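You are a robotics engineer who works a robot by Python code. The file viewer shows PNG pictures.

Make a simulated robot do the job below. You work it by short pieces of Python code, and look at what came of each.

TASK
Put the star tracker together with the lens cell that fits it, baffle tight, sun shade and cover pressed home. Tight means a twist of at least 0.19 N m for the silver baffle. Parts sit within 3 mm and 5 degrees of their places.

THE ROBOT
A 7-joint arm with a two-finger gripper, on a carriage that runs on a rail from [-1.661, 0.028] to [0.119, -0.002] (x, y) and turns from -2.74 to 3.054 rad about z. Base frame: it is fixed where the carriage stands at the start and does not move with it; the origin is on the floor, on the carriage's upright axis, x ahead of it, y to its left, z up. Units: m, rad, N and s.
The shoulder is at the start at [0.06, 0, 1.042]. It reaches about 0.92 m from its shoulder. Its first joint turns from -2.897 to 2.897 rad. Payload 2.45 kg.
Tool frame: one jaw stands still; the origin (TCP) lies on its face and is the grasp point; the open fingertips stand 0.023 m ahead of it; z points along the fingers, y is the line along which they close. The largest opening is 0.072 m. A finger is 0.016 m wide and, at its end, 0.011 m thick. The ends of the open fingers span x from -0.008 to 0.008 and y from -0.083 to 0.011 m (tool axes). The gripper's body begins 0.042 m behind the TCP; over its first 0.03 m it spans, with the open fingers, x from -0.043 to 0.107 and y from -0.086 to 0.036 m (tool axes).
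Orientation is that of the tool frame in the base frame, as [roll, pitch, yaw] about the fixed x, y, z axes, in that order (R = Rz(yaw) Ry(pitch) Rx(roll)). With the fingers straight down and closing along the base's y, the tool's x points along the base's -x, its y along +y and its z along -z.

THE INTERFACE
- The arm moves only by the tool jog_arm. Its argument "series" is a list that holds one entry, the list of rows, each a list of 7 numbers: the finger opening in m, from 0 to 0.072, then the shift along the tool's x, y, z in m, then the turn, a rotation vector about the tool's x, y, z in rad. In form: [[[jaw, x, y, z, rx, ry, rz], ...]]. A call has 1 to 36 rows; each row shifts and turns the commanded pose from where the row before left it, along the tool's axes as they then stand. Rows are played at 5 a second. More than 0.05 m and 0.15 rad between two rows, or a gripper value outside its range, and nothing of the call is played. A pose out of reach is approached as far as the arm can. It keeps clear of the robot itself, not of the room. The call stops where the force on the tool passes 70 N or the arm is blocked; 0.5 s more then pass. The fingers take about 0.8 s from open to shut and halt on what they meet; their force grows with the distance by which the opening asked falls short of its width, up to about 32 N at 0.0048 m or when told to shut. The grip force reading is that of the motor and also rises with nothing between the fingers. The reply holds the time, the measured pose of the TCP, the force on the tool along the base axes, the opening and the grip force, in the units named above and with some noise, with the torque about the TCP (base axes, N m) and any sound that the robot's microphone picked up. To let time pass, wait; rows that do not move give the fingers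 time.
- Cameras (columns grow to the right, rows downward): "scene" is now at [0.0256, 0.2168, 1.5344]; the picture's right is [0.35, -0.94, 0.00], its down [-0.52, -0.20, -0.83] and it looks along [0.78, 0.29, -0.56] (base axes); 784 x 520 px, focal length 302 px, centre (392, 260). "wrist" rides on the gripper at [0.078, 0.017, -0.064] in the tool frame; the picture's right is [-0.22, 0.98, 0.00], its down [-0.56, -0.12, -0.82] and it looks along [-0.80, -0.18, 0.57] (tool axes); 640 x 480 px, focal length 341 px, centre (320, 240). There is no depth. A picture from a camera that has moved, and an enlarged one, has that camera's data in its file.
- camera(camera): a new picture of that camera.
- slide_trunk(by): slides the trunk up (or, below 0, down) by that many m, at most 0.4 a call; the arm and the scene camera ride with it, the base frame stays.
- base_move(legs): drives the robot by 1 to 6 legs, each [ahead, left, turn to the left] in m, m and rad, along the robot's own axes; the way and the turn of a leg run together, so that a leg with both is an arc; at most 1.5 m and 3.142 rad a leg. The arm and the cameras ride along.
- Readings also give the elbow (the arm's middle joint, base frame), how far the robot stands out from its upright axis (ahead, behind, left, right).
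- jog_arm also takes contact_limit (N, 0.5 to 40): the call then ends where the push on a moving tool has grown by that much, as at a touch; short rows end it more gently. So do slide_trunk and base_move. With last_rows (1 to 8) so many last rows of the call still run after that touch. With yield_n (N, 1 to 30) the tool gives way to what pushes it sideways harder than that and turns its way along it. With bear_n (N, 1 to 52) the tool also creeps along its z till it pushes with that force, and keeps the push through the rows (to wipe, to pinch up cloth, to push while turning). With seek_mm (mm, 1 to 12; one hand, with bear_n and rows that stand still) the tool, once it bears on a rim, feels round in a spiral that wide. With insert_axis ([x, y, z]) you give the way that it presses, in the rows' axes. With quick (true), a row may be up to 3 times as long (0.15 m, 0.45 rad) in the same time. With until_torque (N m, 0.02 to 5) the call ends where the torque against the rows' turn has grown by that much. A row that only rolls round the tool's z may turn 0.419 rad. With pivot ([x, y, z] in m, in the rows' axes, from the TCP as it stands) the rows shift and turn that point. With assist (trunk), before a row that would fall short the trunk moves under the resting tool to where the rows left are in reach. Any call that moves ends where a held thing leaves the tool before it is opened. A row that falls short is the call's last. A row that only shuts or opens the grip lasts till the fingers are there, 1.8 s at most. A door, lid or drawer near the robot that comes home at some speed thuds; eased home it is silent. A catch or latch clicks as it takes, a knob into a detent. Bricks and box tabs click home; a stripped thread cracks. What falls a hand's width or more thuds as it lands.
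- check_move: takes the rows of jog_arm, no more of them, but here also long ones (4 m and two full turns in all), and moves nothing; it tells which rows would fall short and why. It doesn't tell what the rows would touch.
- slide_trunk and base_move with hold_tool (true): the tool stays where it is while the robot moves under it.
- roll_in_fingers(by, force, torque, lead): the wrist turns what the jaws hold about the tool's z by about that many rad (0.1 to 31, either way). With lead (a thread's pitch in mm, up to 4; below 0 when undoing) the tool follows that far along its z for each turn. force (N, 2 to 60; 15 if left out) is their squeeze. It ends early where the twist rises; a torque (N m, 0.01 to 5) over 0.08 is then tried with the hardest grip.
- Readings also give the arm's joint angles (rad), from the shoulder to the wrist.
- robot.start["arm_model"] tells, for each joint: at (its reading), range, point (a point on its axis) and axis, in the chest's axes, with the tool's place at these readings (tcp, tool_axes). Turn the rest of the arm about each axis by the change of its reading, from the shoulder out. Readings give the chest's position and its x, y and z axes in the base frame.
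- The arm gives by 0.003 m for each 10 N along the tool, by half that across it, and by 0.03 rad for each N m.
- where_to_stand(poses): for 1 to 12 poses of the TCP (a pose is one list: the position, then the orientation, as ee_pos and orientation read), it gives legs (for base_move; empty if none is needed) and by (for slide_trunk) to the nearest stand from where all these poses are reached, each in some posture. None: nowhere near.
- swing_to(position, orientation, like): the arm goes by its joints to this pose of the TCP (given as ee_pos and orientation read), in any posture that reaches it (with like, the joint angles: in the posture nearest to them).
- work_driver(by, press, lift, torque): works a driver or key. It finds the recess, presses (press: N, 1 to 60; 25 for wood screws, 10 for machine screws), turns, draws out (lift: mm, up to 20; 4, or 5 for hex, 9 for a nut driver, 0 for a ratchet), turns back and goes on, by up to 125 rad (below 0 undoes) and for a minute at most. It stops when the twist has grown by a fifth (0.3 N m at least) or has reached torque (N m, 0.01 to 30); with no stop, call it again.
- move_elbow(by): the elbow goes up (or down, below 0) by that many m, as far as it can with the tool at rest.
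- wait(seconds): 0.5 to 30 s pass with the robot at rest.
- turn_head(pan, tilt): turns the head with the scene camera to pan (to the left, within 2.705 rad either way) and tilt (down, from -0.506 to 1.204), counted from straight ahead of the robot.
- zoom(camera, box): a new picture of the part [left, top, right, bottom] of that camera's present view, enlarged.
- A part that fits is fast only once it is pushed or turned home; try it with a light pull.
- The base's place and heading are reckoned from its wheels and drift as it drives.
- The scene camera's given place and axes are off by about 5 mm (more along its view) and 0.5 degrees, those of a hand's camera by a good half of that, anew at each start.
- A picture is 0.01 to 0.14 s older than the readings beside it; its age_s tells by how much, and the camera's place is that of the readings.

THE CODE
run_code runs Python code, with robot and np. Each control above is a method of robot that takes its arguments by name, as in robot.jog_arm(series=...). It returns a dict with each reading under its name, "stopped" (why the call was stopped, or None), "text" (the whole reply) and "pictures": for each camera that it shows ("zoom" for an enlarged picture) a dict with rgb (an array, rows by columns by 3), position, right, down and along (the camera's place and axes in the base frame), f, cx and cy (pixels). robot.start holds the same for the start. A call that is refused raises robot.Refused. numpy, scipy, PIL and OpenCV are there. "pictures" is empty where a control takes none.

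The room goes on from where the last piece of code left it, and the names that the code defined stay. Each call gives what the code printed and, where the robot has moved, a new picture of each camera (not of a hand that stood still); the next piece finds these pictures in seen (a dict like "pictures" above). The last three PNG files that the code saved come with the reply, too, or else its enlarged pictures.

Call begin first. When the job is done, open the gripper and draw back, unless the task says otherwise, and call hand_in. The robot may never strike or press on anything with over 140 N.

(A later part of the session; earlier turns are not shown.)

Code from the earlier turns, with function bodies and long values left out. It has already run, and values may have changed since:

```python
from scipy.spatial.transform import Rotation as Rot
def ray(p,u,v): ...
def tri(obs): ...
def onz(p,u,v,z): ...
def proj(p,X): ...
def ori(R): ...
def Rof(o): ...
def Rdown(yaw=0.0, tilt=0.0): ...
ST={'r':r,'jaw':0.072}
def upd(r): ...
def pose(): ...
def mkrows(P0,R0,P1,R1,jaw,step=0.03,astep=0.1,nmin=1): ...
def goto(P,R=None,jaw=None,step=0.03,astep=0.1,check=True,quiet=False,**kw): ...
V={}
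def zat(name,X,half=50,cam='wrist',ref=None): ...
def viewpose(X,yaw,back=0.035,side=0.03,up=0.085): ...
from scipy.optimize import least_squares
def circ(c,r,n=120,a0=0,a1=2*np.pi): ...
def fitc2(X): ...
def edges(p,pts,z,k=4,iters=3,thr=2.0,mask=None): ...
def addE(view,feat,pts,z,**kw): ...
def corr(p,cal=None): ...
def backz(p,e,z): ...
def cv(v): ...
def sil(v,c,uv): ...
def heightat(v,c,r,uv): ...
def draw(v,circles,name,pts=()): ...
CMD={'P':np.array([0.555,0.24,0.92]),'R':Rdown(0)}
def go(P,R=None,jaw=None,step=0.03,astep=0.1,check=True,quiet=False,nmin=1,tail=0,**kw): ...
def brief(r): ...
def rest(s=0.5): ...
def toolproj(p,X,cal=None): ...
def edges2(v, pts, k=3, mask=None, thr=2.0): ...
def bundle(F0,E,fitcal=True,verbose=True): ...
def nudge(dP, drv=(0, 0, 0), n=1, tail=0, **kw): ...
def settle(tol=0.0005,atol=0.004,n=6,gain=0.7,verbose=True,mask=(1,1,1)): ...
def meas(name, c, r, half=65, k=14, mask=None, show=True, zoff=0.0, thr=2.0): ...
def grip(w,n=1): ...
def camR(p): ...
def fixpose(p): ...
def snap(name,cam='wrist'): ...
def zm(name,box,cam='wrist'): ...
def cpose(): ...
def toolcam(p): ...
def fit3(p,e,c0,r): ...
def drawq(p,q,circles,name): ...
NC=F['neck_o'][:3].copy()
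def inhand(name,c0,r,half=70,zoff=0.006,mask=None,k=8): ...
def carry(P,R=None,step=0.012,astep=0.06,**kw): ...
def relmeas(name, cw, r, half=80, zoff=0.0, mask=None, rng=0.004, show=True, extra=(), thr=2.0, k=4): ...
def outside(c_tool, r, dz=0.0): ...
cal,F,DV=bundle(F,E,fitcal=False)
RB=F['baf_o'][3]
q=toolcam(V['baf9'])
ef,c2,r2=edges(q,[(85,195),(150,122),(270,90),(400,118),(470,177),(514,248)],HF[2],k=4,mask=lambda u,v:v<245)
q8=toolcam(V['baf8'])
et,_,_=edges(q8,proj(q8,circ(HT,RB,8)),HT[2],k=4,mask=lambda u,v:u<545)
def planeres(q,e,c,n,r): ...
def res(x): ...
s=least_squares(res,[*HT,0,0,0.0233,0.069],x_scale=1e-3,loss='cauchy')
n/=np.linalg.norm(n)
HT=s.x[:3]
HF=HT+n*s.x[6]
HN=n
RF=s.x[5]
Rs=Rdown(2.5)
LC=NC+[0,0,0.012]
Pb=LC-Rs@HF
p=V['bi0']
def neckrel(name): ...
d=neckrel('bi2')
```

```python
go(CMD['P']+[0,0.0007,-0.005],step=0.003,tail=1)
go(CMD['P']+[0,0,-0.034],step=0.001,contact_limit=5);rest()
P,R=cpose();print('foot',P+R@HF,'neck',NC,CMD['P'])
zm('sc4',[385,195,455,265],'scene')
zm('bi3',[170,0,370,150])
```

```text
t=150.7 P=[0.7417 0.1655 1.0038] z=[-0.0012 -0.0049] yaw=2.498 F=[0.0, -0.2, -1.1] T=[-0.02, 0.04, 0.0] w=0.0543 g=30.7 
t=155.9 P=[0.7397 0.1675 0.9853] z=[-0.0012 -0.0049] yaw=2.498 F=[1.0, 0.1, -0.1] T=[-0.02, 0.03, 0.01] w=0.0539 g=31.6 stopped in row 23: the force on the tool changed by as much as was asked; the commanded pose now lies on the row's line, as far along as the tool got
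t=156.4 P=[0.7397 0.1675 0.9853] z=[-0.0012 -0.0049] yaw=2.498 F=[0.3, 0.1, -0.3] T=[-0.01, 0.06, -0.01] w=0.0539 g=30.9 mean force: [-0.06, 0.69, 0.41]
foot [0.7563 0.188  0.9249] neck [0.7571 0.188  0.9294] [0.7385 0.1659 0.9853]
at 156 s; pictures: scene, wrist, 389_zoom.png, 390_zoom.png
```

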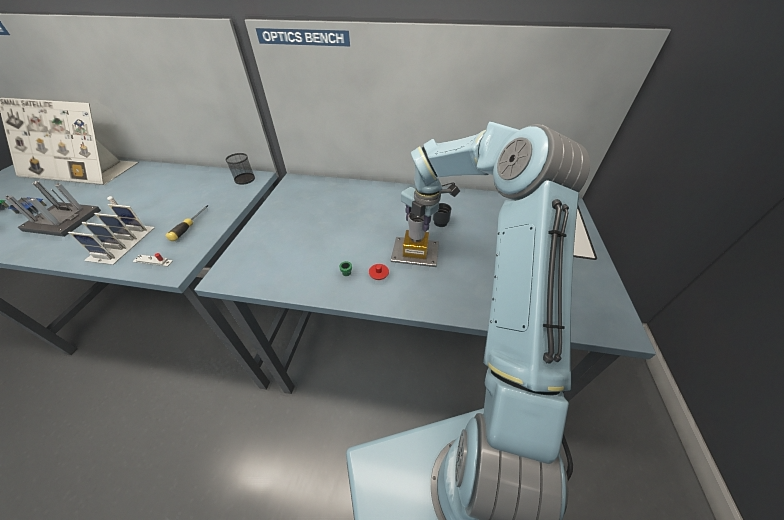

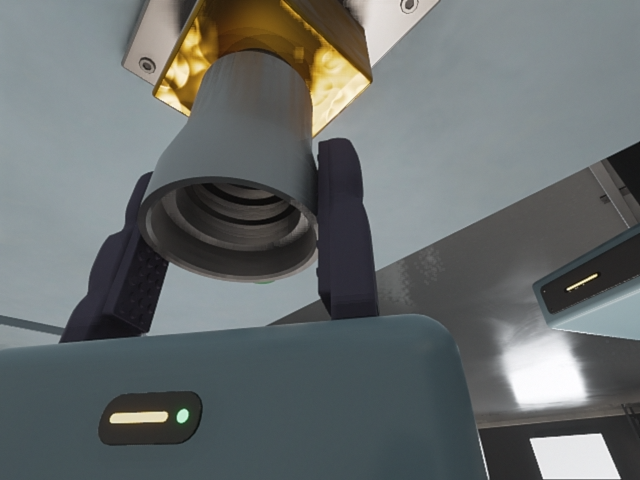

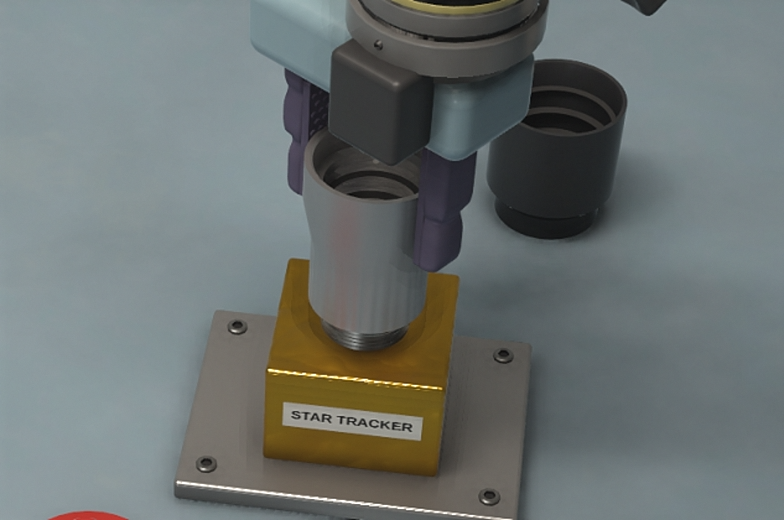

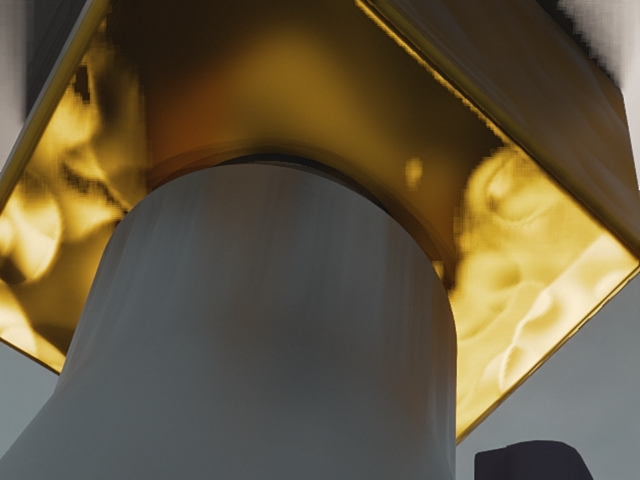

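```python
def bafhand():
    p=zm('_b8',[110,130,350,310]);q8=toolcam(p)
    et,_,_=edges(q8,proj(q8,circ(HT,RB,8)),HT[2],k=6,mask=lambda u,v:u<545)
    p=zm('_b9',[180,30,340,150]);q=toolcam(p)
    ef,_,_=edges(q,proj(q,circ(HF,RF,8)),HF[2],k=6,mask=lambda u,v:v<245)
    def res(x):
        n=np.array([x[3],x[4],1]);n/=np.linalg.norm(n)
        return np.r_[planeres(q8,et,x[:3],n,RB),planeres(q,ef,x[:3]+n*0.0681,n,RF)]*1e4
    s=least_squares(res,[*HT,*HN[:2]],x_scale=1e-3,loss='cauchy')
    n=np.array([s.x[3],s.x[4],1]);n/=np.linalg.norm(n);t=s.x[:3];f=t+n*0.0681
    print('top',t*1e3,'foot',f*1e3,'axis in base',p['R']@n,'foot in base',p['P']+p['R']@f,round(np.std(s.fun),2));return t,f,n
t_,f_,n_=bafhand()
def axtorque(r):
    R=Rof(r['orientation']);Fm=np.array(r.get('mean force',r['contact_force']),float);a=R@np.array([HF[0],HF[1],0])
    return r['torque'][2]-(a[0]*Fm[1]-a[1]*Fm[0])
TOT={'a':0.0}
def yawof(r):
    R=Rof(r['orientation']);return np.arctan2(-R[0,1],R[1,1])
def screw(n,da,**kw):
    y0=yawof(ST['r']);R=Rof(ST['r']['orientation']);ax=R.T@np.array([0,0,-1.])
    rows=[[0.0,0,0,0]+[float(x) for x in ax*da]]*n
    piv=[float(x) for x in HF]
    c=robot.check_move(series=[mkpiv(rows,piv)])
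    if not c['text'].startswith('every'): print(c['text']);return None
    r=upd(robot.jog_arm(series=[rows],pivot=piv,**kw));brief(r)
    TOT['a']+=(y0-yawof(r)+1)%(2*np.pi)-1
    r2=rest(0.6);P,R=cpose()
    print('  turned',round(TOT['a'],3),'Taxis',round(axtorque(r2),3),'foot',P+R@HF,'j7',r['joint angles'][6]);return r
def mkpiv(rows,piv):
    out=[]
    for w in rows:
        D=Rot.from_rotvec(w[4:]).as_matrix();t=np.array(w[1:4])+np.array(piv)-D@np.array(piv)
        out.append([w[0]]+[float(x) for x in t]+list(w[4:]))
    return out
r=screw(12,0.06,bear_n=4,until_torque=0.2)
```

```text
top [  0.9233 -27.219   -7.7676] foot [  0.8858 -27.3972  60.3322] axis in base [-0.0004 -0.0012 -1.    ] foot in base [0.7561 0.1874 0.9245] 0.55
t=159.2 P=[0.7298 0.1824 0.9842] z=[-0.0021 -0.0025] yaw=1.771 F=[0.3, -1.3, 2.9] T=[-0.06, 0.01, 0.01] w=0.0539 g=31.3 
t=159.8 P=[0.7297 0.1824 0.9842] z=[-0.0021 -0.0025] yaw=1.771 F=[0.3, -0.9, 2.8] T=[-0.01, 0.03, 0.0] w=0.0539 g=31.4 mean force: [0.78, -1.92, 2.72]
  turned 0.727 Taxis 0.057 foot [0.7577 0.1879 0.9249] j7 -1.532
at 160 s; pictures: scene, wrist, 392_zoom.png, 393_zoom.png
```

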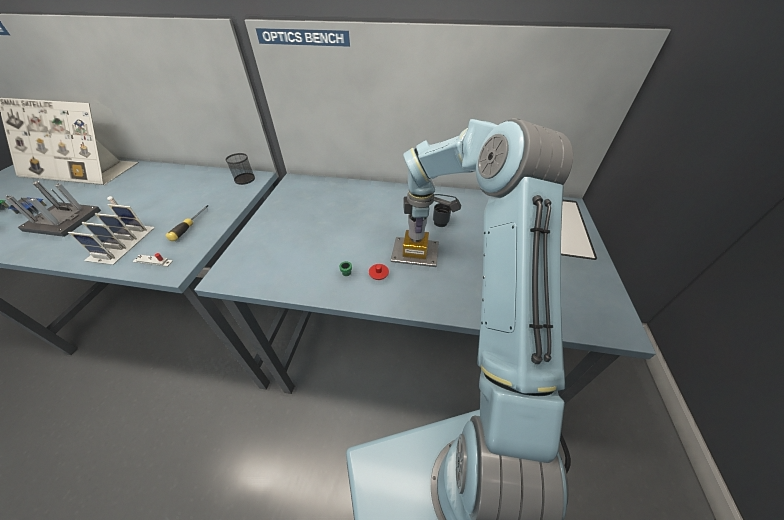

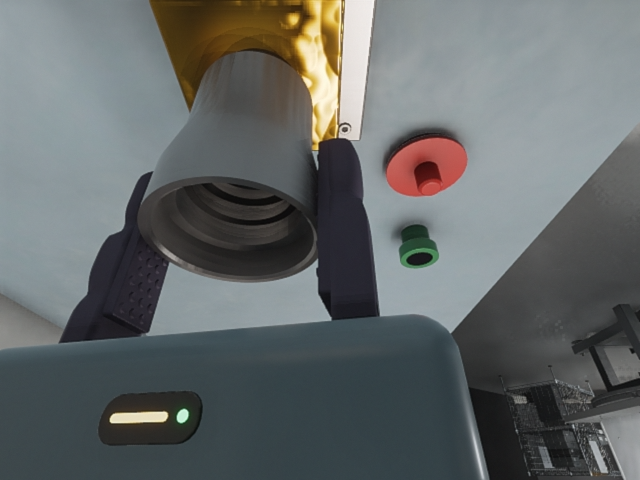

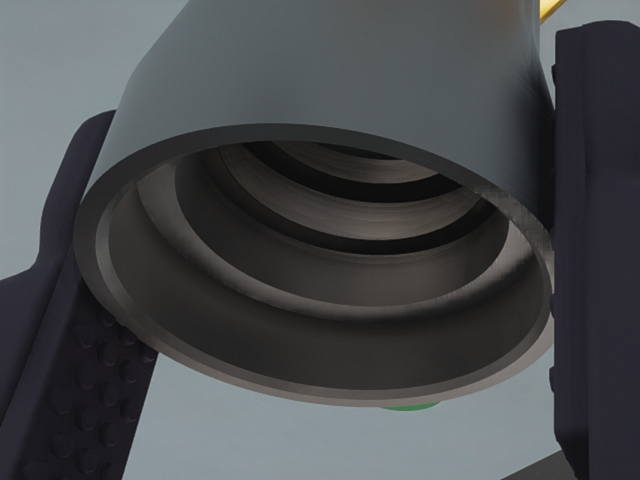

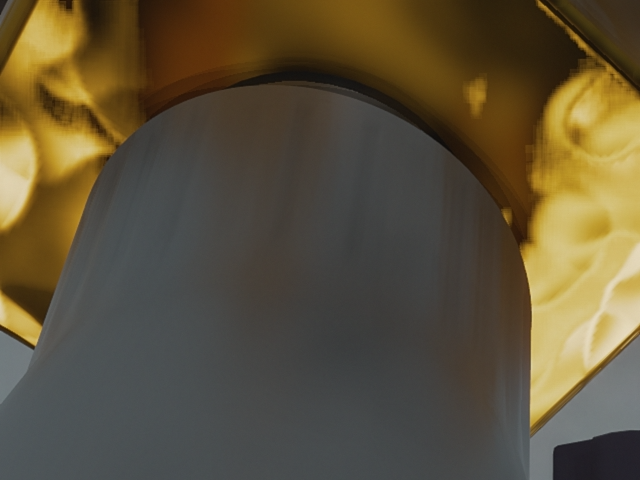

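```python
for i in range(4):
    r=screw(16,0.06,bear_n=4,until_torque=0.2)
    if r is None or r['stopped']: break
```

```text
t=163.4 P=[0.7377 0.2068 0.9851] z=[-0.0047  0.0003] yaw=0.814 F=[-2.1, -3.1, 2.3] T=[-0.03, 0.02, -0.07] w=0.0539 g=31.0 
t=164.0 P=[0.7378 0.2068 0.9851] z=[-0.0047  0.0003] yaw=0.814 F=[-0.6, -3.5, 2.9] T=[0.01, 0.04, -0.06] w=0.0539 g=31.5 mean force: [-0.73, -3.69, 2.33]
  turned 1.684 Taxis 0.028 foot [0.7569 0.1865 0.9243] j7 -0.677
t=167.7 P=[0.7612 0.2147 0.985 ] z=[-0.0026  0.003 ] yaw=-0.149 F=[-2.1, -2.2, 3.2] T=[-0.06, -0.04, -0.04] w=0.0539 g=31.0 
t=168.3 P=[0.7613 0.2147 0.985 ] z=[-0.0026  0.003 ] yaw=-0.149 F=[-1.8, -2.9, 2.3] T=[-0.03, -0.02, 0.01] w=0.0539 g=31.3 mean force: [-1.7, -2.49, 2.8]
  turned 2.646 Taxis 0.045 foot [0.7563 0.1879 0.9236] j7 0.122
t=171.8 P=[0.7817 0.1994 0.9833] z=[0.0023 0.0079] yaw=-1.104 F=[-1.5, -1.5, 2.4] T=[-0.04, -0.02, 0.03] w=0.0539 g=31.4 
t=172.4 P=[0.7817 0.1994 0.9833] z=[0.0032 0.0061] yaw=-1.107 F=[-1.8, -1.4, 2.5] T=[-0.08, 0.0, 0.03] w=0.0539 g=31.1 mean force: [-2.22, -1.01, 2.21]
  turned 3.601 Taxis 0.031 foot [0.7557 0.1884 0.9242] j7 0.897
t=176.0 P=[0.7804 0.174  0.9826] z=[0.0073 0.0018] yaw=-2.065 F=[0.6, 1.4, 3.4] T=[0.02, 0.05, 0.03] w=0.0539 g=31.0 
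t=176.6 P=[0.7804 0.174  0.9826] z=[0.0073 0.0018] yaw=-2.065 F=[-0.7, 1.7, 4.5] T=[-0.05, 0.0, 0.0] w=0.0539 g=31.2 mean force: [-0.34, 1.79, 3.01]
  turned 4.559 Taxis 0.039 foot [0.7567 0.189  0.9236] j7 1.676
at 177 s; pictures: scene, wrist
```

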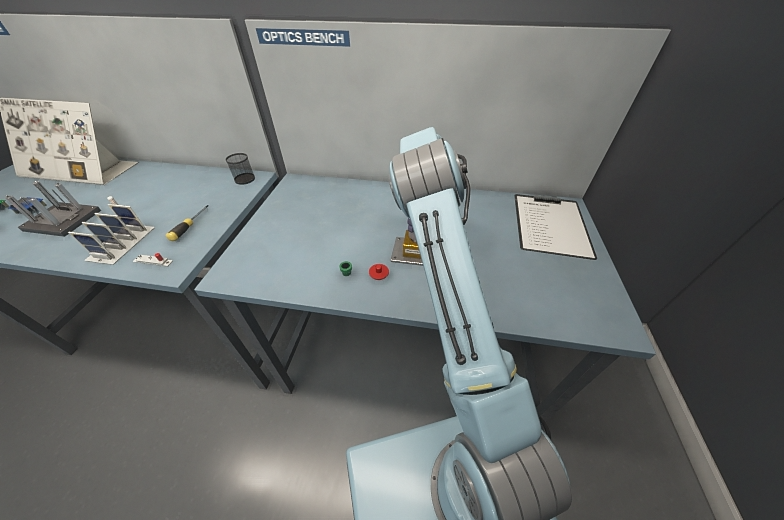

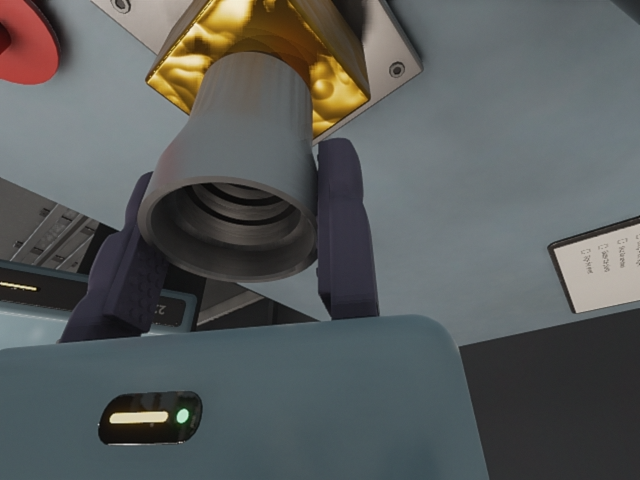

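```python
r=screw(20,0.05,bear_n=4,until_torque=0.2)
print(ST['r']['text'])
```

```text
t=180.9 P=[0.7584 0.1606 0.9836] z=[ 0.0014 -0.0045] yaw=-3.062 F=[0.8, 1.3, 1.7] T=[0.03, 0.0, 0.03] w=0.0539 g=31.0 
t=181.5 P=[0.7584 0.1606 0.9836] z=[ 0.0014 -0.0045] yaw=-3.064 F=[1.2, 1.0, 2.6] T=[-0.04, 0.03, -0.01] w=0.0539 g=31.1 mean force: [0.66, 1.19, 3.04]
  turned 5.556 Taxis 0.01 foot [0.7564 0.1875 0.9236] j7 2.475
clock: 181.5
ee_pos: [0.7584, 0.1606, 0.9836]
orientation: [3.137, -0.001, 0.078]
contact_force: [1.2, 1.0, 2.6]
mean force: [0.66, 1.19, 3.04]
torque: [-0.04, 0.03, -0.01]
gripper_width: 0.0539
grasp_force: 31.1
joint angles: [-0.244, 0.899, -0.777, 1.365, 0.269, 1.342, 2.475]
elbow: [0.4524, 0.2028, 1.2735]
trunk travel left (down, up): [-0.524, 0.066]
robot x, y, heading: [0.1163, -0.0009, 0.398]
stands out: [0.753, 1.864, 0.918, 0.218]
chest position: [0.1147, -0.0014, 1.0421]
chest axes: [[0.9203, 0.3912, 0.0001], [-0.3912, 0.9203, -0.0001], [-0.0001, 0.0, 1.0]]
head pan, tilt: [-0.251, 0.799]
at 182 s; pictures: scene, wrist
```

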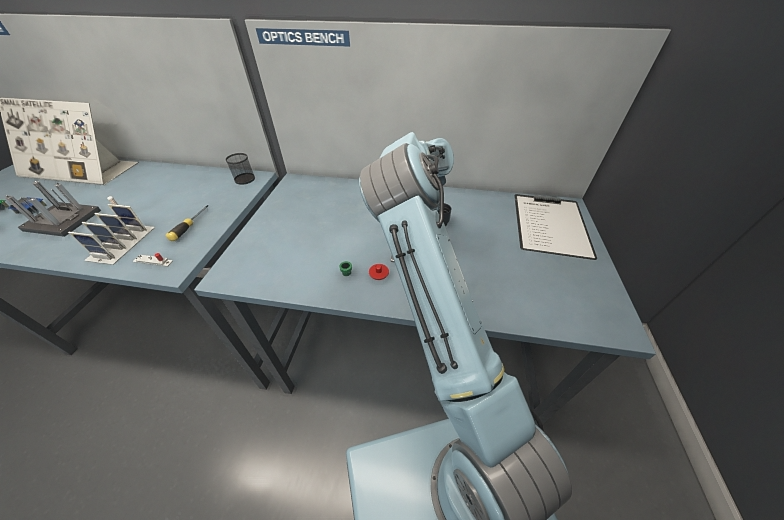

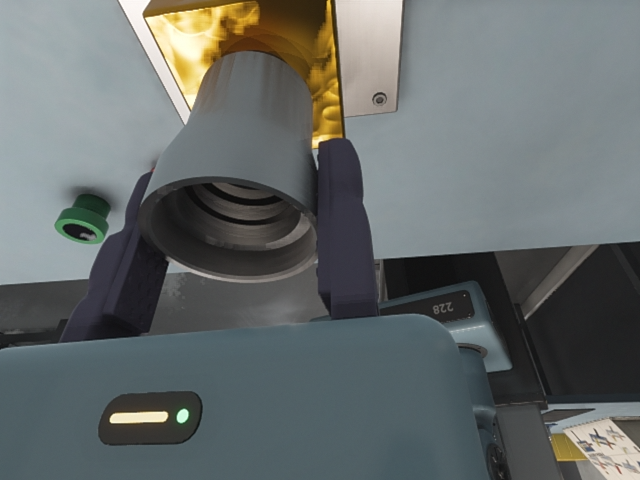

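```python
def resync():
    Pc,Rc=cpose();Pm,Rm=pose()
    CMD['P']=0.65*Pc+0.35*Pm;CMD['R']=Rot.from_matrix([Rc,Rm]).mean().as_matrix()
r=nudge([0,0,0.001],tail=3);brief(r)
r=nudge([0,0,0.001],tail=3);brief(r)
r=nudge([0,0,0.001],tail=3);brief(r)
r=nudge([0,0,-0.0018],tail=3);brief(r)
```

```text
t=182.4 P=[0.7584 0.1606 0.9837] z=[ 0.0014 -0.0045] yaw=-3.064 F=[0.2, 0.1, 0.4] T=[0.0, 0.05, -0.06] w=0.0539 g=31.8 mean force: [0.38, 0.58, 0.35]
t=183.3 P=[0.7584 0.1606 0.9837] z=[ 0.0014 -0.0045] yaw=-3.062 F=[-0.2, -0.1, -3.2] T=[0.01, -0.01, -0.02] w=0.0539 g=31.4 mean force: [0.12, 0.11, -2.18]
t=184.2 P=[0.7585 0.1606 0.9837] z=[ 0.0014 -0.0045] yaw=-3.062 F=[-1.1, -0.5, -6.1] T=[-0.01, 0.02, -0.01] w=0.0539 g=31.2 mean force: [-0.89, -0.38, -5.36]
t=185.1 P=[0.7585 0.1606 0.9837] z=[ 0.0014 -0.0045] yaw=-3.062 F=[-0.1, -0.7, -0.5] T=[0.01, 0.02, -0.01] w=0.0539 g=32.2 mean force: [-0.64, -0.23, -1.0]
at 185 s; pictures: scene, wrist
```

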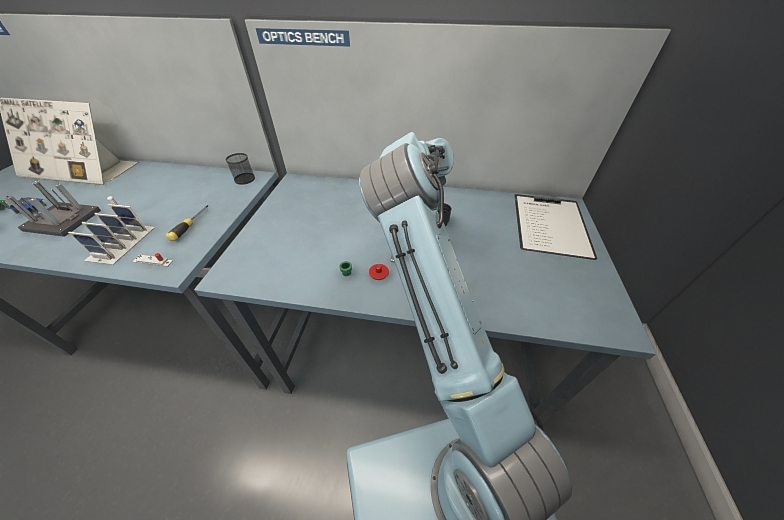

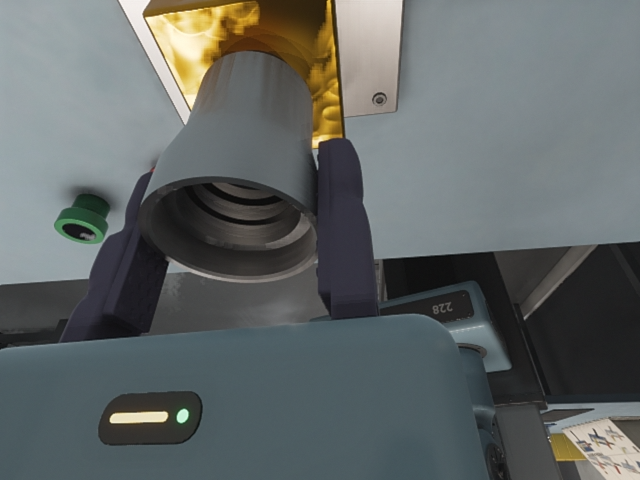

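```python
def unwind(total):
    grip(0.072,2)
    upd(robot.jog_arm(series=[[[0.072,0,0.004,0,0,0,0]]*2]))
    R=Rof(ST['r']['orientation']);ax=R.T@np.array([0,0,-1.])
    n=int(np.ceil(total/0.14));piv=[float(HT[0]),float(HT[1]-0.008),0.0]
    rows=[[0.072,0,0,0]+[float(x) for x in -ax*total/n]]*n
    for i in range(0,n,36):
        c=robot.check_move(series=[mkpiv(rows[i:i+36],piv)])
        if not c['text'].startswith('every'): print(c['text']);raise RuntimeError
        r=upd(robot.jog_arm(series=[rows[i:i+36]],pivot=piv,contact_limit=8));brief(r)
        if r['stopped']: raise RuntimeError
    rest(0.5);print(ST['r']['joint angles'])
unwind(5.0)
def bafrel(name,guess):
    p=zm(name,[90,130,350,325]);q=toolcam(p)
    et,c2,r2=edges(q,proj(q,circ(guess,RB,8)),guess[2],k=10,mask=lambda u,v:u<545)
    c,sd=fit3(q,et,guess,RB);print('baffle top in tool',c*1e3,round(sd,3),len(et),'base',p['P']+p['R']@c)
    drawq(p,q,[(c,RB)],name+'.png');return c
c=bafrel('br0',HT+[0,-0.008,0])
```

```text
t=185.9 P=[0.7584 0.1596 0.9821] z=[ 0.0013 -0.0035] yaw=-3.071 F=[0.8, -1.0, 0.5] T=[0.02, 0.0, 0.01] w=0.0719 g=0.0 mean force: [-0.21, -0.41, 0.23]
t=194.5 P=[0.723  0.1756 0.9834] z=[-0.0023 -0.0041] yaw=1.939 F=[-0.3, 0.3, -0.9] T=[0.0, -0.03, 0.0] w=0.0719 g=0.0 
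t=195.0 P=[0.7231 0.1757 0.9833] z=[-0.0017 -0.0028] yaw=1.934 F=[0.8, 0.1, -0.3] T=[0.0, -0.01, 0.0] w=0.0719 g=0.1 mean force: [-0.08, -0.23, 0.06]
[0.421, 0.749, 0.475, 1.504, -0.7, 1.155, -1.686]
baffle top in tool [  1.4462 -35.4393  -7.5482] 0.044 154 base [0.757  0.1888 0.9917]
at 195 s; pictures: scene, wrist, br0.png
```

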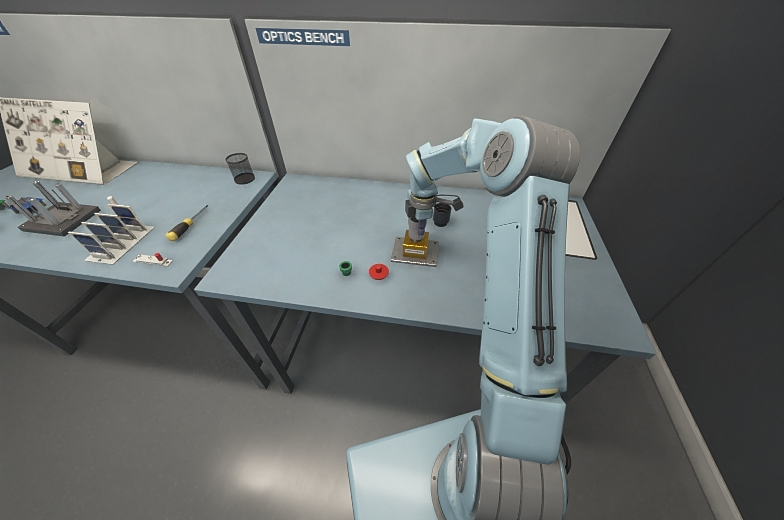

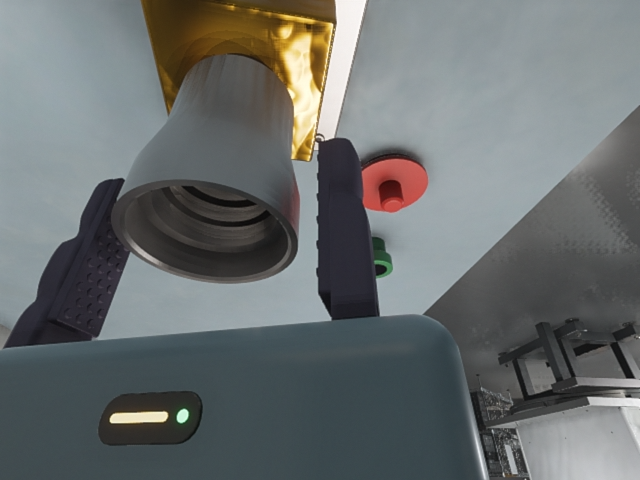

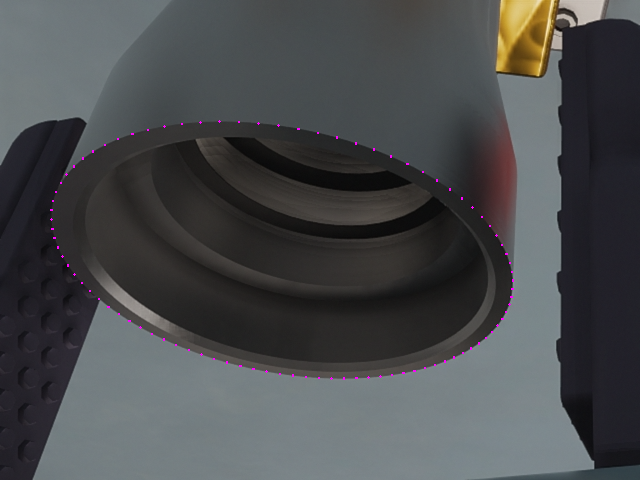

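```python
def regrip(c):
    d=c-HT
    upd(robot.jog_arm(series=[[[0.072,float(d[0]/3),float(d[1]/3),0,0,0,0]]*3]))
    grip(0.06,1);r=grip(0.0,4)
    for i in range(2):
        Fm=np.array(r['mean force'])
        if np.linalg.norm(Fm[:2])<1.5:break
        r=nudge([Fm[0]/5000,Fm[1]/5000,0],tail=3);brief(r)
def nudge(dP,drv=(0,0,0),n=1,tail=0,**kw):
    R=pose()[1];row=[float(ST['jaw'])]+[float(x) for x in R.T@np.array(dP)/n]+[float(x) for x in R.T@np.array(drv)/n]
    return upd(robot.jog_arm(series=[[row]*n+[[float(ST['jaw']),0,0,0,0,0,0]]*tail],**kw))
regrip(c)
for i in range(5):
    r=screw(22,0.04,bear_n=4,until_torque=0.18)
    if r is None or r['stopped']: break
```

```text
t=196.3 P=[0.7318 0.178  0.9821] z=[-0.0017 -0.0028] yaw=1.934 F=[0.8, -0.3, -1.1] T=[0.0, 0.02, -0.01] w=0.0599 g=0.0 mean force: [-0.26, -0.15, 0.05]
t=197.7 P=[0.732  0.178  0.9821] z=[-0.0017 -0.0028] yaw=1.934 F=[-0.9, -1.0, 0.2] T=[0.0, 0.0, 0.01] w=0.0543 g=31.5 mean force: [-0.92, 0.12, 0.0]
t=202.5 P=[0.7328 0.2023 0.9817] z=[-0.0014  0.0008] yaw=1.058 F=[-1.9, -0.6, 4.9] T=[0.05, 0.08, 0.0] w=0.0543 g=31.7 
t=203.1 P=[0.7328 0.2023 0.9817] z=[-0.0014  0.0008] yaw=1.058 F=[-1.8, -0.5, 4.9] T=[0.01, 0.04, 0.01] w=0.0543 g=31.6 mean force: [-1.7, -0.58, 4.79]
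  turned 6.432 Taxis 0.048 foot [0.7558 0.1863 0.9234] j7 -0.906
t=207.8 P=[0.7513 0.2145 0.9824] z=[-0.0022  0.0012] yaw=0.175 F=[-5.8, -0.7, 4.1] T=[0.03, -0.01, -0.12] w=0.0543 g=31.9 
t=208.4 P=[0.7513 0.2145 0.9824] z=[-0.0022  0.0012] yaw=0.175 F=[-5.3, -0.9, 4.3] T=[-0.02, 0.03, -0.1] w=0.0543 g=31.5 mean force: [-5.65, -1.54, 3.69]
  turned 7.315 Taxis 0.063 foot [0.757  0.1874 0.9225] j7 -0.162
t=213.2 P=[0.7743 0.2079 0.9836] z=[-0.0057  0.0041] yaw=-0.707 F=[-5.6, 1.5, 3.2] T=[0.04, -0.02, -0.07] w=0.0543 g=31.6 
t=213.8 P=[0.7743 0.2079 0.9836] z=[-0.0057  0.0041] yaw=-0.707 F=[-5.6, 1.3, 4.6] T=[-0.01, 0.03, -0.05] w=0.0543 g=31.5 mean force: [-5.09, 1.18, 4.02]
  turned 8.196 Taxis 0.078 foot [0.7557 0.1883 0.9213] j7 0.548
t=218.5 P=[0.7841 0.1876 0.9807] z=[-0.0015  0.005 ] yaw=-1.580 F=[-4.6, 3.2, 4.1] T=[0.04, 0.04, -0.11] w=0.0543 g=31.6 
t=219.1 P=[0.7841 0.1876 0.9807] z=[-0.0015  0.005 ] yaw=-1.580 F=[-4.9, 2.4, 3.0] T=[0.01, -0.01, -0.03] w=0.0543 g=31.6 mean force: [-4.53, 3.11, 3.9]
  turned 9.069 Taxis 0.053 foot [0.7555 0.1882 0.9217] j7 1.253
t=223.9 P=[0.7739 0.166  0.9803] z=[0.006  0.0069] yaw=-2.458 F=[-1.1, 3.4, 3.8] T=[-0.11, 0.04, 0.0] w=0.0543 g=32.2 
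t=224.5 P=[0.7739 0.166  0.9803] z=[0.006  0.0069] yaw=-2.458 F=[-1.5, 2.6, 3.8] T=[-0.07, 0.0, -0.05] w=0.0543 g=31.4 mean force: [-1.2, 3.21, 3.51]
  turned 9.947 Taxis -0.021 foot [0.7572 0.1887 0.921 ] j7 1.962
at 225 s; pictures: scene, wrist
```

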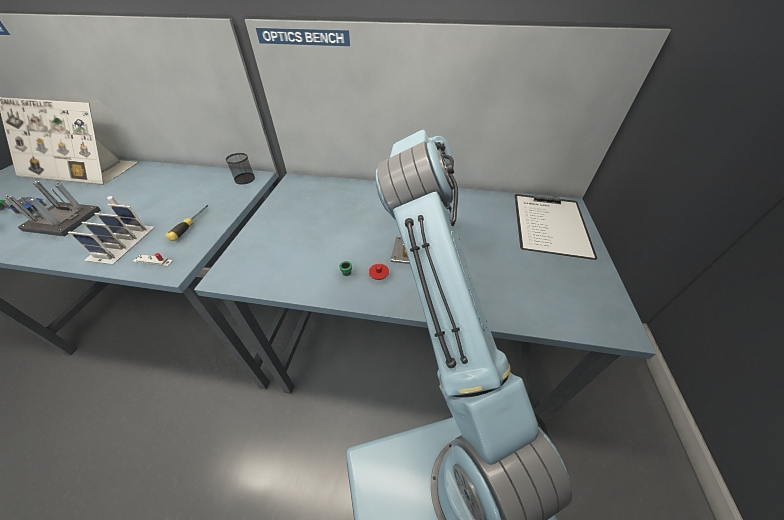

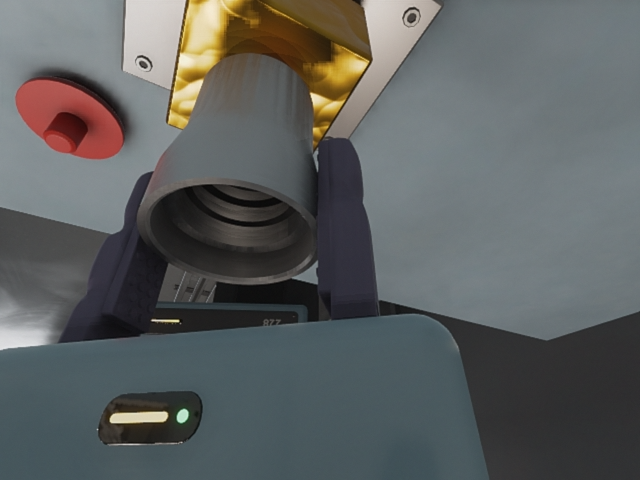

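```python
r=nudge([-0.0002,0.0006,0.0012],tail=1)
unwind(4.6)
c=bafrel('br1',HT+[0,-0.008,0])
regrip(c)
for i in range(5):
    r=screw(22,0.04,bear_n=4,until_torque=0.18)
    if r is None or r['stopped']: break
```

```text
t=226.2 P=[0.7739 0.1659 0.9804] z=[0.0066 0.0061] yaw=-2.460 F=[-0.2, -1.0, 0.0] T=[0.01, 0.01, -0.04] w=0.0716 g=0.2 mean force: [-0.19, 0.05, -0.36]
t=234.1 P=[0.7272 0.1677 0.9795] z=[ 0.003  -0.0076] yaw=2.142 F=[0.3, 0.6, -0.3] T=[-0.01, 0.01, 0.02] w=0.0716 g=0.1 
t=234.6 P=[0.7271 0.1677 0.9793] z=[ 0.0013 -0.0087] yaw=2.142 F=[-0.6, 0.0, 0.7] T=[0.0, -0.01, -0.02] w=0.0716 g=0.1 mean force: [-0.17, 0.07, 0.24]
[0.426, 0.754, 0.464, 1.499, -0.702, 1.148, -1.902]
baffle top in tool [  0.8866 -34.5839  -9.825 ] 0.112 155 base [0.7573 0.1861 0.9902]
t=236.2 P=[0.7355 0.1717 0.9799] z=[ 0.0013 -0.0087] yaw=2.142 F=[0.1, 0.1, 0.1] T=[0.03, -0.02, 0.0] w=0.0595 g=0.0 mean force: [0.15, 0.08, -0.04]
t=237.8 P=[0.7358 0.1719 0.9798] z=[ 0.0013 -0.0087] yaw=2.142 F=[0.9, 0.1, 1.3] T=[0.01, -0.01, 0.02] w=0.0535 g=31.2 mean force: [0.02, 0.32, -0.07]
t=242.6 P=[0.7315 0.1946 0.98  ] z=[-0.0048 -0.01  ] yaw=1.265 F=[-5.0, -1.0, 5.4] T=[0.02, 0.03, -0.01] w=0.0535 g=31.2 
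t=243.2 P=[0.7316 0.1946 0.98  ] z=[-0.0048 -0.01  ] yaw=1.265 F=[-5.3, -0.7, 4.8] T=[0.02, 0.03, -0.02] w=0.0535 g=30.8 mean force: [-5.52, -1.09, 5.12]
  turned 10.824 Taxis 0.059 foot [0.757  0.186  0.9197] j7 -1.115
t=247.9 P=[0.747  0.2141 0.9792] z=[-0.0055 -0.005 ] yaw=0.383 F=[-5.6, 0.3, 4.7] T=[-0.27, -0.09, -0.15] w=0.0535 g=31.0 
t=248.5 P=[0.747  0.2142 0.9792] z=[-0.0055 -0.005 ] yaw=0.382 F=[-6.1, -0.2, 4.8] T=[-0.26, -0.05, -0.09] w=0.0535 g=31.0 mean force: [-5.41, 0.04, 4.81]
  turned 11.706 Taxis 0.051 foot [0.7575 0.1861 0.9186] j7 -0.363
t=253.3 P=[0.7702 0.2107 0.9783] z=[-0.0149  0.0041] yaw=-0.503 F=[-9.9, -0.1, 3.7] T=[-0.03, -0.08, -0.22] w=0.0535 g=31.4 
t=253.9 P=[0.7703 0.2107 0.9783] z=[-0.0149  0.0041] yaw=-0.503 F=[-10.8, -0.4, 4.7] T=[-0.06, 0.09, -0.21] w=0.0535 g=31.5 mean force: [-9.64, -0.88, 4.5]
  turned 12.59 Taxis 0.011 foot [0.7543 0.1867 0.9193] j7 0.349
t=258.7 P=[0.783  0.1924 0.9786] z=[-0.0115  0.0191] yaw=-1.374 F=[-10.2, 2.7, 5.7] T=[-0.15, 0.07, -0.11] w=0.0535 g=31.0 
t=259.3 P=[0.783  0.1923 0.9786] z=[-0.0146  0.0196] yaw=-1.378 F=[-12.1, 2.8, 4.0] T=[-0.05, -0.01, -0.16] w=0.0535 g=31.2 mean force: [-10.79, 2.57, 4.22]
  turned 13.462 Taxis -0.038 foot [0.7549 0.1891 0.9184] j7 1.047
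t=264.1 P=[0.7766 0.1703 0.9781] z=[0.0076 0.0247] yaw=-2.249 F=[-6.1, 4.8, 4.5] T=[0.22, 0.04, 0.0] w=0.0535 g=31.5 
t=264.7 P=[0.7766 0.1702 0.9781] z=[0.0051 0.0216] yaw=-2.251 F=[-4.0, 5.5, 3.2] T=[-0.02, -0.18, -0.08] w=0.0535 g=31.1 mean force: [-5.23, 4.94, 4.43]
  turned 14.333 Taxis -0.069 foot [0.756  0.1895 0.9181] j7 1.754
at 265 s; pictures: scene, wrist, br1.png
```

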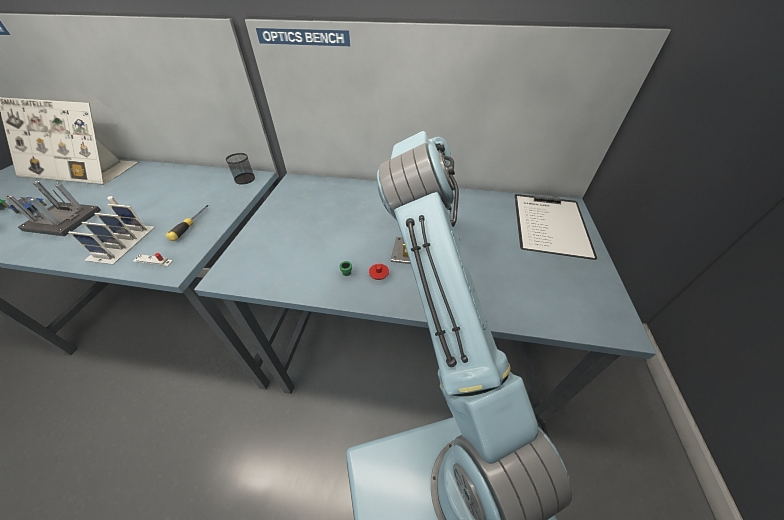

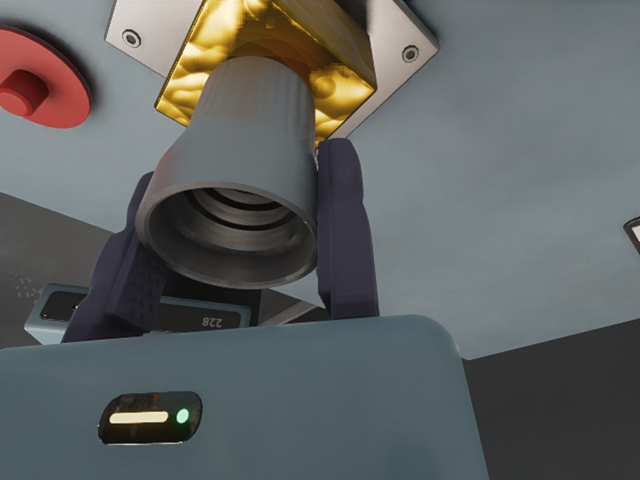

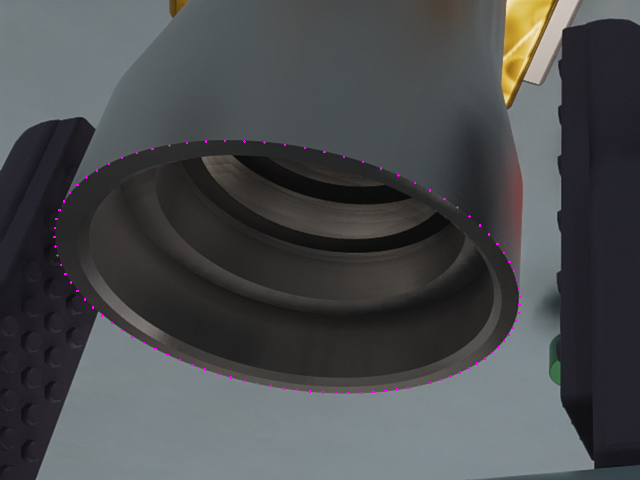

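```python
grip(0.072,3)
upd(robot.jog_arm(series=[[[0.072,0,0.004,0,0,0,0]]*2+[[0.072,0,0,0,0,0,0]]*2]));brief(ST['r'])
resync()
AX=np.array([0.7567,0.1877])
def atbaf(yaw,gap,z):
    R=Rdown(yaw);P=np.r_[AX,0]-R@np.array([HT[0],HT[1]-gap,0]);P[2]=z;return P,R
y0=yawof(ST['r'])
P,R=atbaf(y0,0.008,0.981);go(P,R,step=0.002,astep=0.01,tail=2,contact_limit=8)
def arc(y0,y1,gap,z,n=4):
    errs=[]
    for k in range(n):
        ya=y0+(y1-y0)*k/n;yb=y0+(y1-y0)*(k+1)/n;m=int(np.ceil(abs(yb-ya)/0.14));rows=[]
        Pa,Ra=CMD['P'],CMD['R']
        for y in np.linspace(ya,yb,m+1)[1:]:
            Pb,Rb=atbaf(y,gap,z);rows+=mkrows(Pa,Ra,Pb,Rb,0.072,0.04,0.149);Pa,Ra=Pb,Rb
        r=upd(robot.jog_arm(series=[rows+[[0.072,0,0,0,0,0,0]]],contact_limit=8));CMD['P'],CMD['R']=Pa,Ra
        if r['stopped']: brief(r);raise RuntimeError
        Pc,Rc=cpose();e=np.r_[Pc-Pa,Rot.from_matrix(Rc@Ra.T).as_rotvec()];errs.append(e);print(round(yb,2),e*1e3)
    return np.array(errs)
errs=arc(y0,2.2,0.008,0.981,5)
print(errs.mean(0)*1e3)
c=bafrel('br2',HT+[0,-0.008,0])
```

```text
t=266.1 P=[0.7788 0.17   0.9773] z=[0.0059 0.0209] yaw=-2.251 F=[0.1, -0.6, -0.5] T=[-0.01, 0.0, 0.01] w=0.0719 g=0.0 mean force: [-0.21, 0.4, -0.02]
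t=267.0 P=[0.7844 0.1619 0.9761] z=[0.0059 0.0209] yaw=-2.251 F=[-0.2, -0.3, -0.6] T=[0.01, 0.01, -0.03] w=0.0719 g=0.1 mean force: [0.33, 0.03, 0.06]
t=268.4 P=[0.784  0.1652 0.9816] z=[ 0.0112 -0.0015] yaw=-2.261 F=[-0.1, 0.3, -0.3] T=[-0.01, -0.02, 0.01] w=0.0719 g=0.0 mean force: [-0.06, 0.33, 0.04]
-1.36 [ 0.8121  0.0395 -0.2365  2.4023 -2.6532 -4.6079]
-0.47 [  0.3346  -1.9371  -0.7116  -0.0686 -10.0383  -0.9139]
0.42 [-1.2219 -0.2179  1.5119 -1.088  -4.6776  2.0892]
1.31 [-0.0087 -0.1168  0.6481 -3.3968 -6.157   0.898 ]
2.2 [-0.7987 -0.2841  0.6358 -0.3448 -3.0765  0.0695]
[-0.1765 -0.5033  0.3695 -0.4992 -5.3205 -0.493 ]
baffle top in tool [ -2.6305 -38.1032  -3.8701] 0.129 75 base [0.7562 0.192  0.9856]
at 278 s; pictures: scene, wrist, br2.png
```

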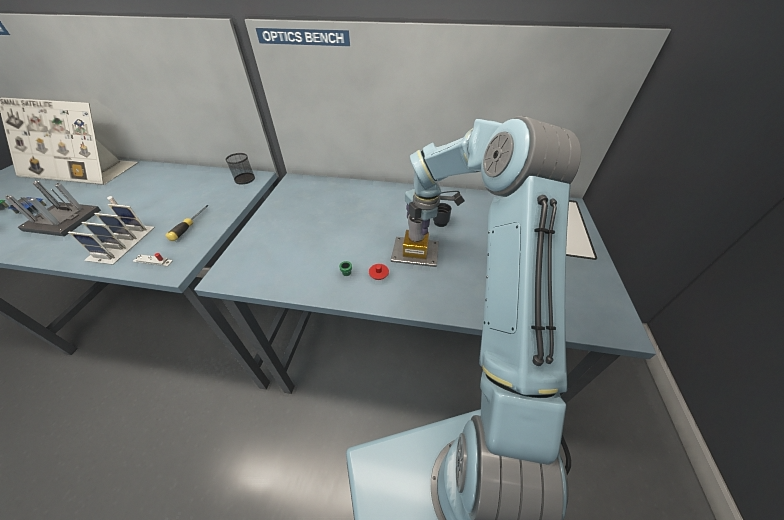

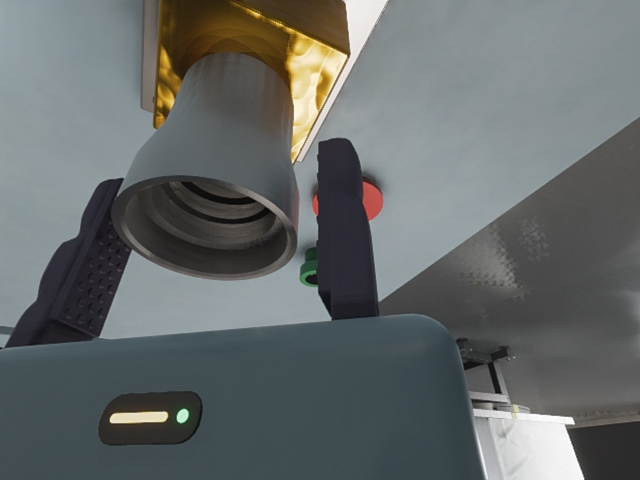

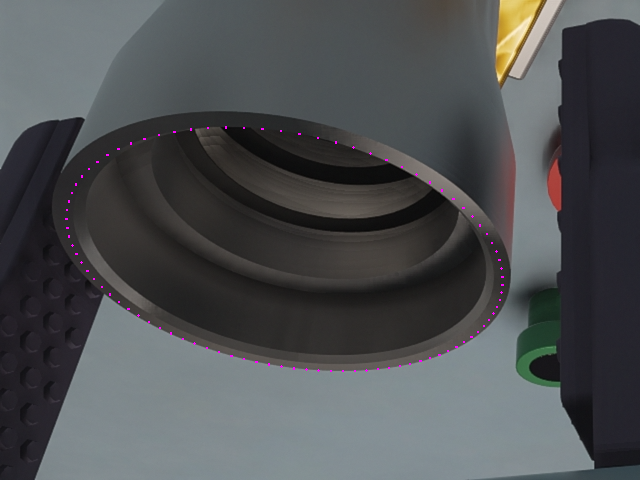

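```python
p=V['br2'];q=toolcam(p)
et,c2,r2=edges(q,[(53,203),(225,111),(511,272),(345,371),(400,150),(130,318)],-0.007,k=4)
c,sd=fit3(q,et,[0.001,-0.035,-0.007],RB);print(c*1e3,sd,len(et),p['P']+p['R']@c)
nudge([0,0,0],[0.0005,0.005,0])
regrip(c)
def screw(n,da,**kw):
    y0=yawof(ST['r'])
    rows=[[0.0,0,0,0,0,0,float(da)]]*n
    piv=[float(PIV[0]),float(PIV[1]),0.0]
    c=robot.check_move(series=[mkpiv(rows,piv)])
    if not c['text'].startswith('every'): print(c['text']);return None
    r=upd(robot.jog_arm(series=[rows],pivot=piv,**kw));brief(r)
    TOT['a']+=(y0-yawof(r)+1)%(2*np.pi)-1
    r2=upd(robot.wait(seconds=0.6));P,R=cpose()
    print('  turned',round(TOT['a'],3),'Taxis',round(axtorque(r2),3),'F',r2['mean force'],'axis',P+R@np.array(piv),'j7',r['joint angles'][6]);return r
def ease():
    Fm=np.array(ST['r']['mean force'])
    if np.linalg.norm(Fm[:2])>2: nudge([Fm[0]/7000,Fm[1]/7000,0],tail=1)
PIV=np.array([0.0009,-0.0272])
for i in range(5):
    r=screw(22,0.04,bear_n=4,until_torque=0.18)
    if r is None or r['stopped']: break
    ease()
```

```text
[  1.6853 -35.6412  -6.3179] 0.06948393254226766 159 [0.7567 0.1871 0.988 ]
t=280.1 P=[0.7342 0.1714 0.9808] z=[ 0.0025 -0.0007] yaw=2.199 F=[0.2, -0.2, 1.3] T=[0.02, -0.01, 0.0] w=0.0596 g=0.0 mean force: [-0.48, -0.63, 0.31]
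t=281.5 P=[0.7343 0.1714 0.9809] z=[ 0.0007 -0.002 ] yaw=2.199 F=[0.5, 1.0, 0.4] T=[0.11, -0.25, -0.01] w=0.0543 g=31.5 mean force: [-0.79, -0.29, 0.23]
t=286.4 P=[0.7293 0.1943 0.9793] z=[0.004 0.001] yaw=1.317 F=[-3.8, -0.2, 5.0] T=[-0.02, 0.09, 0.01] w=0.0543 g=31.7 
  turned 15.215 Taxis 0.031 F [-3.03, 0.09, 4.05] axis [0.7558 0.1866 0.9811] j7 -1.175
t=292.2 P=[0.7453 0.2128 0.9788] z=[ 0.0029 -0.0015] yaw=0.438 F=[-3.1, -0.1, 4.5] T=[-0.06, 0.08, -0.06] w=0.0543 g=31.7 
  turned 16.094 Taxis -0.014 F [-3.94, -0.5, 4.12] axis [0.7561 0.1865 0.9799] j7 -0.421
t=298.0 P=[0.7682 0.2131 0.9799] z=[ 0.0021 -0.005 ] yaw=-0.440 F=[-2.5, 1.6, 4.7] T=[-0.05, -0.01, -0.03] w=0.0543 g=31.0 
  turned 16.972 Taxis 0.055 F [-3.41, 1.56, 4.18] axis [0.7548 0.1883 0.98  ] j7 0.291
t=303.7 P=[0.7827 0.1941 0.9793] z=[0.0013 0.0014] yaw=-1.314 F=[3.7, 4.7, 3.6] T=[-0.14, 0.44, -0.03] w=0.0543 g=31.9 
  turned 17.846 Taxis 0.055 F [3.32, 3.91, 3.55] axis [0.7568 0.1882 0.9801] j7 0.993
t=310.0 P=[0.7793 0.1708 0.9794] z=[0.0018 0.0036] yaw=-2.188 F=[-0.8, 0.4, 0.8] T=[-0.02, -0.02, 0.05] w=0.0543 g=31.5 stopped in row 22: the torque grew by the amount asked; the commanded pose is now the measured one
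  turned 18.715 Taxis 0.033 F [0.2, -0.03, -0.12] axis [0.7561 0.1893 0.9793] j7 1.691
at 311 s; pictures: scene, wrist
```

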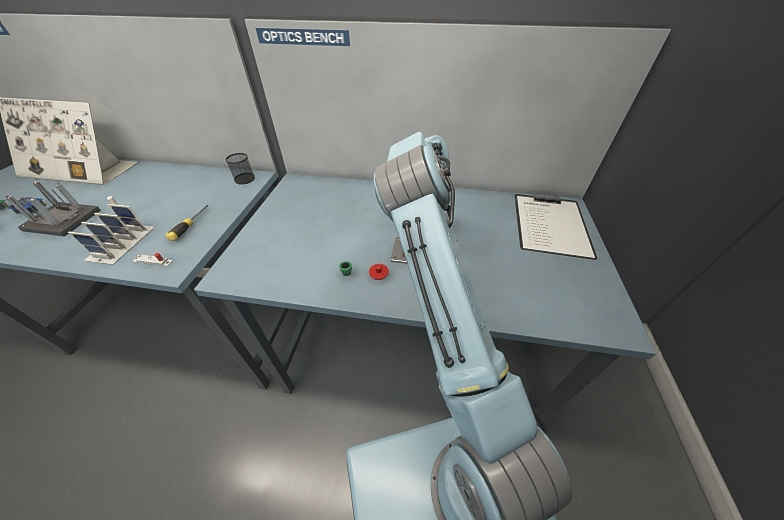

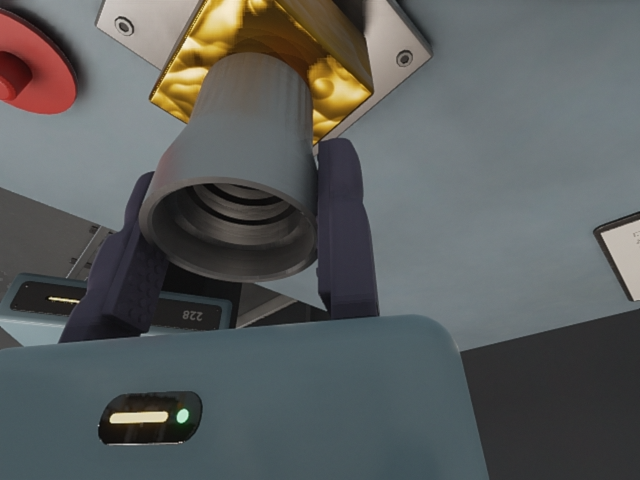

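```python
def twist(k=4):
    Ts=[];Fs=[]
    for i in range(k):
        r=upd(robot.wait(seconds=0.5));Ts.append(r['torque']);Fs.append(r['mean force'])
    T=np.mean(Ts,0);Fm=np.mean(Fs,0);a=pose()[1]@np.array([PIV[0],PIV[1],0])
    t=T[2]-(a[0]*Fm[1]-a[1]*Fm[0]);print(f'yaw {yawof(r):.3f} twist {t:.3f} T {T} F {Fm}');return t
def tinystep(da):
    r=upd(robot.jog_arm(series=[[[0.0,0,0,0,0,0,float(da)],[0.0,0,0,0,0,0,0]]],pivot=[float(PIV[0]),float(PIV[1]),0.0]))
    if 'heard' in r['text'] or r['stopped']: brief(r)
for i in range(8):
    tinystep(0.008);t=twist(3)
    if t>0.2:break
```

```text
yaw -2.188 twist 0.271 T [-0.0033  0.0067  0.27  ] F [ 0.07   -0.03    0.1767]
at 313 s; pictures: scene, wrist
```

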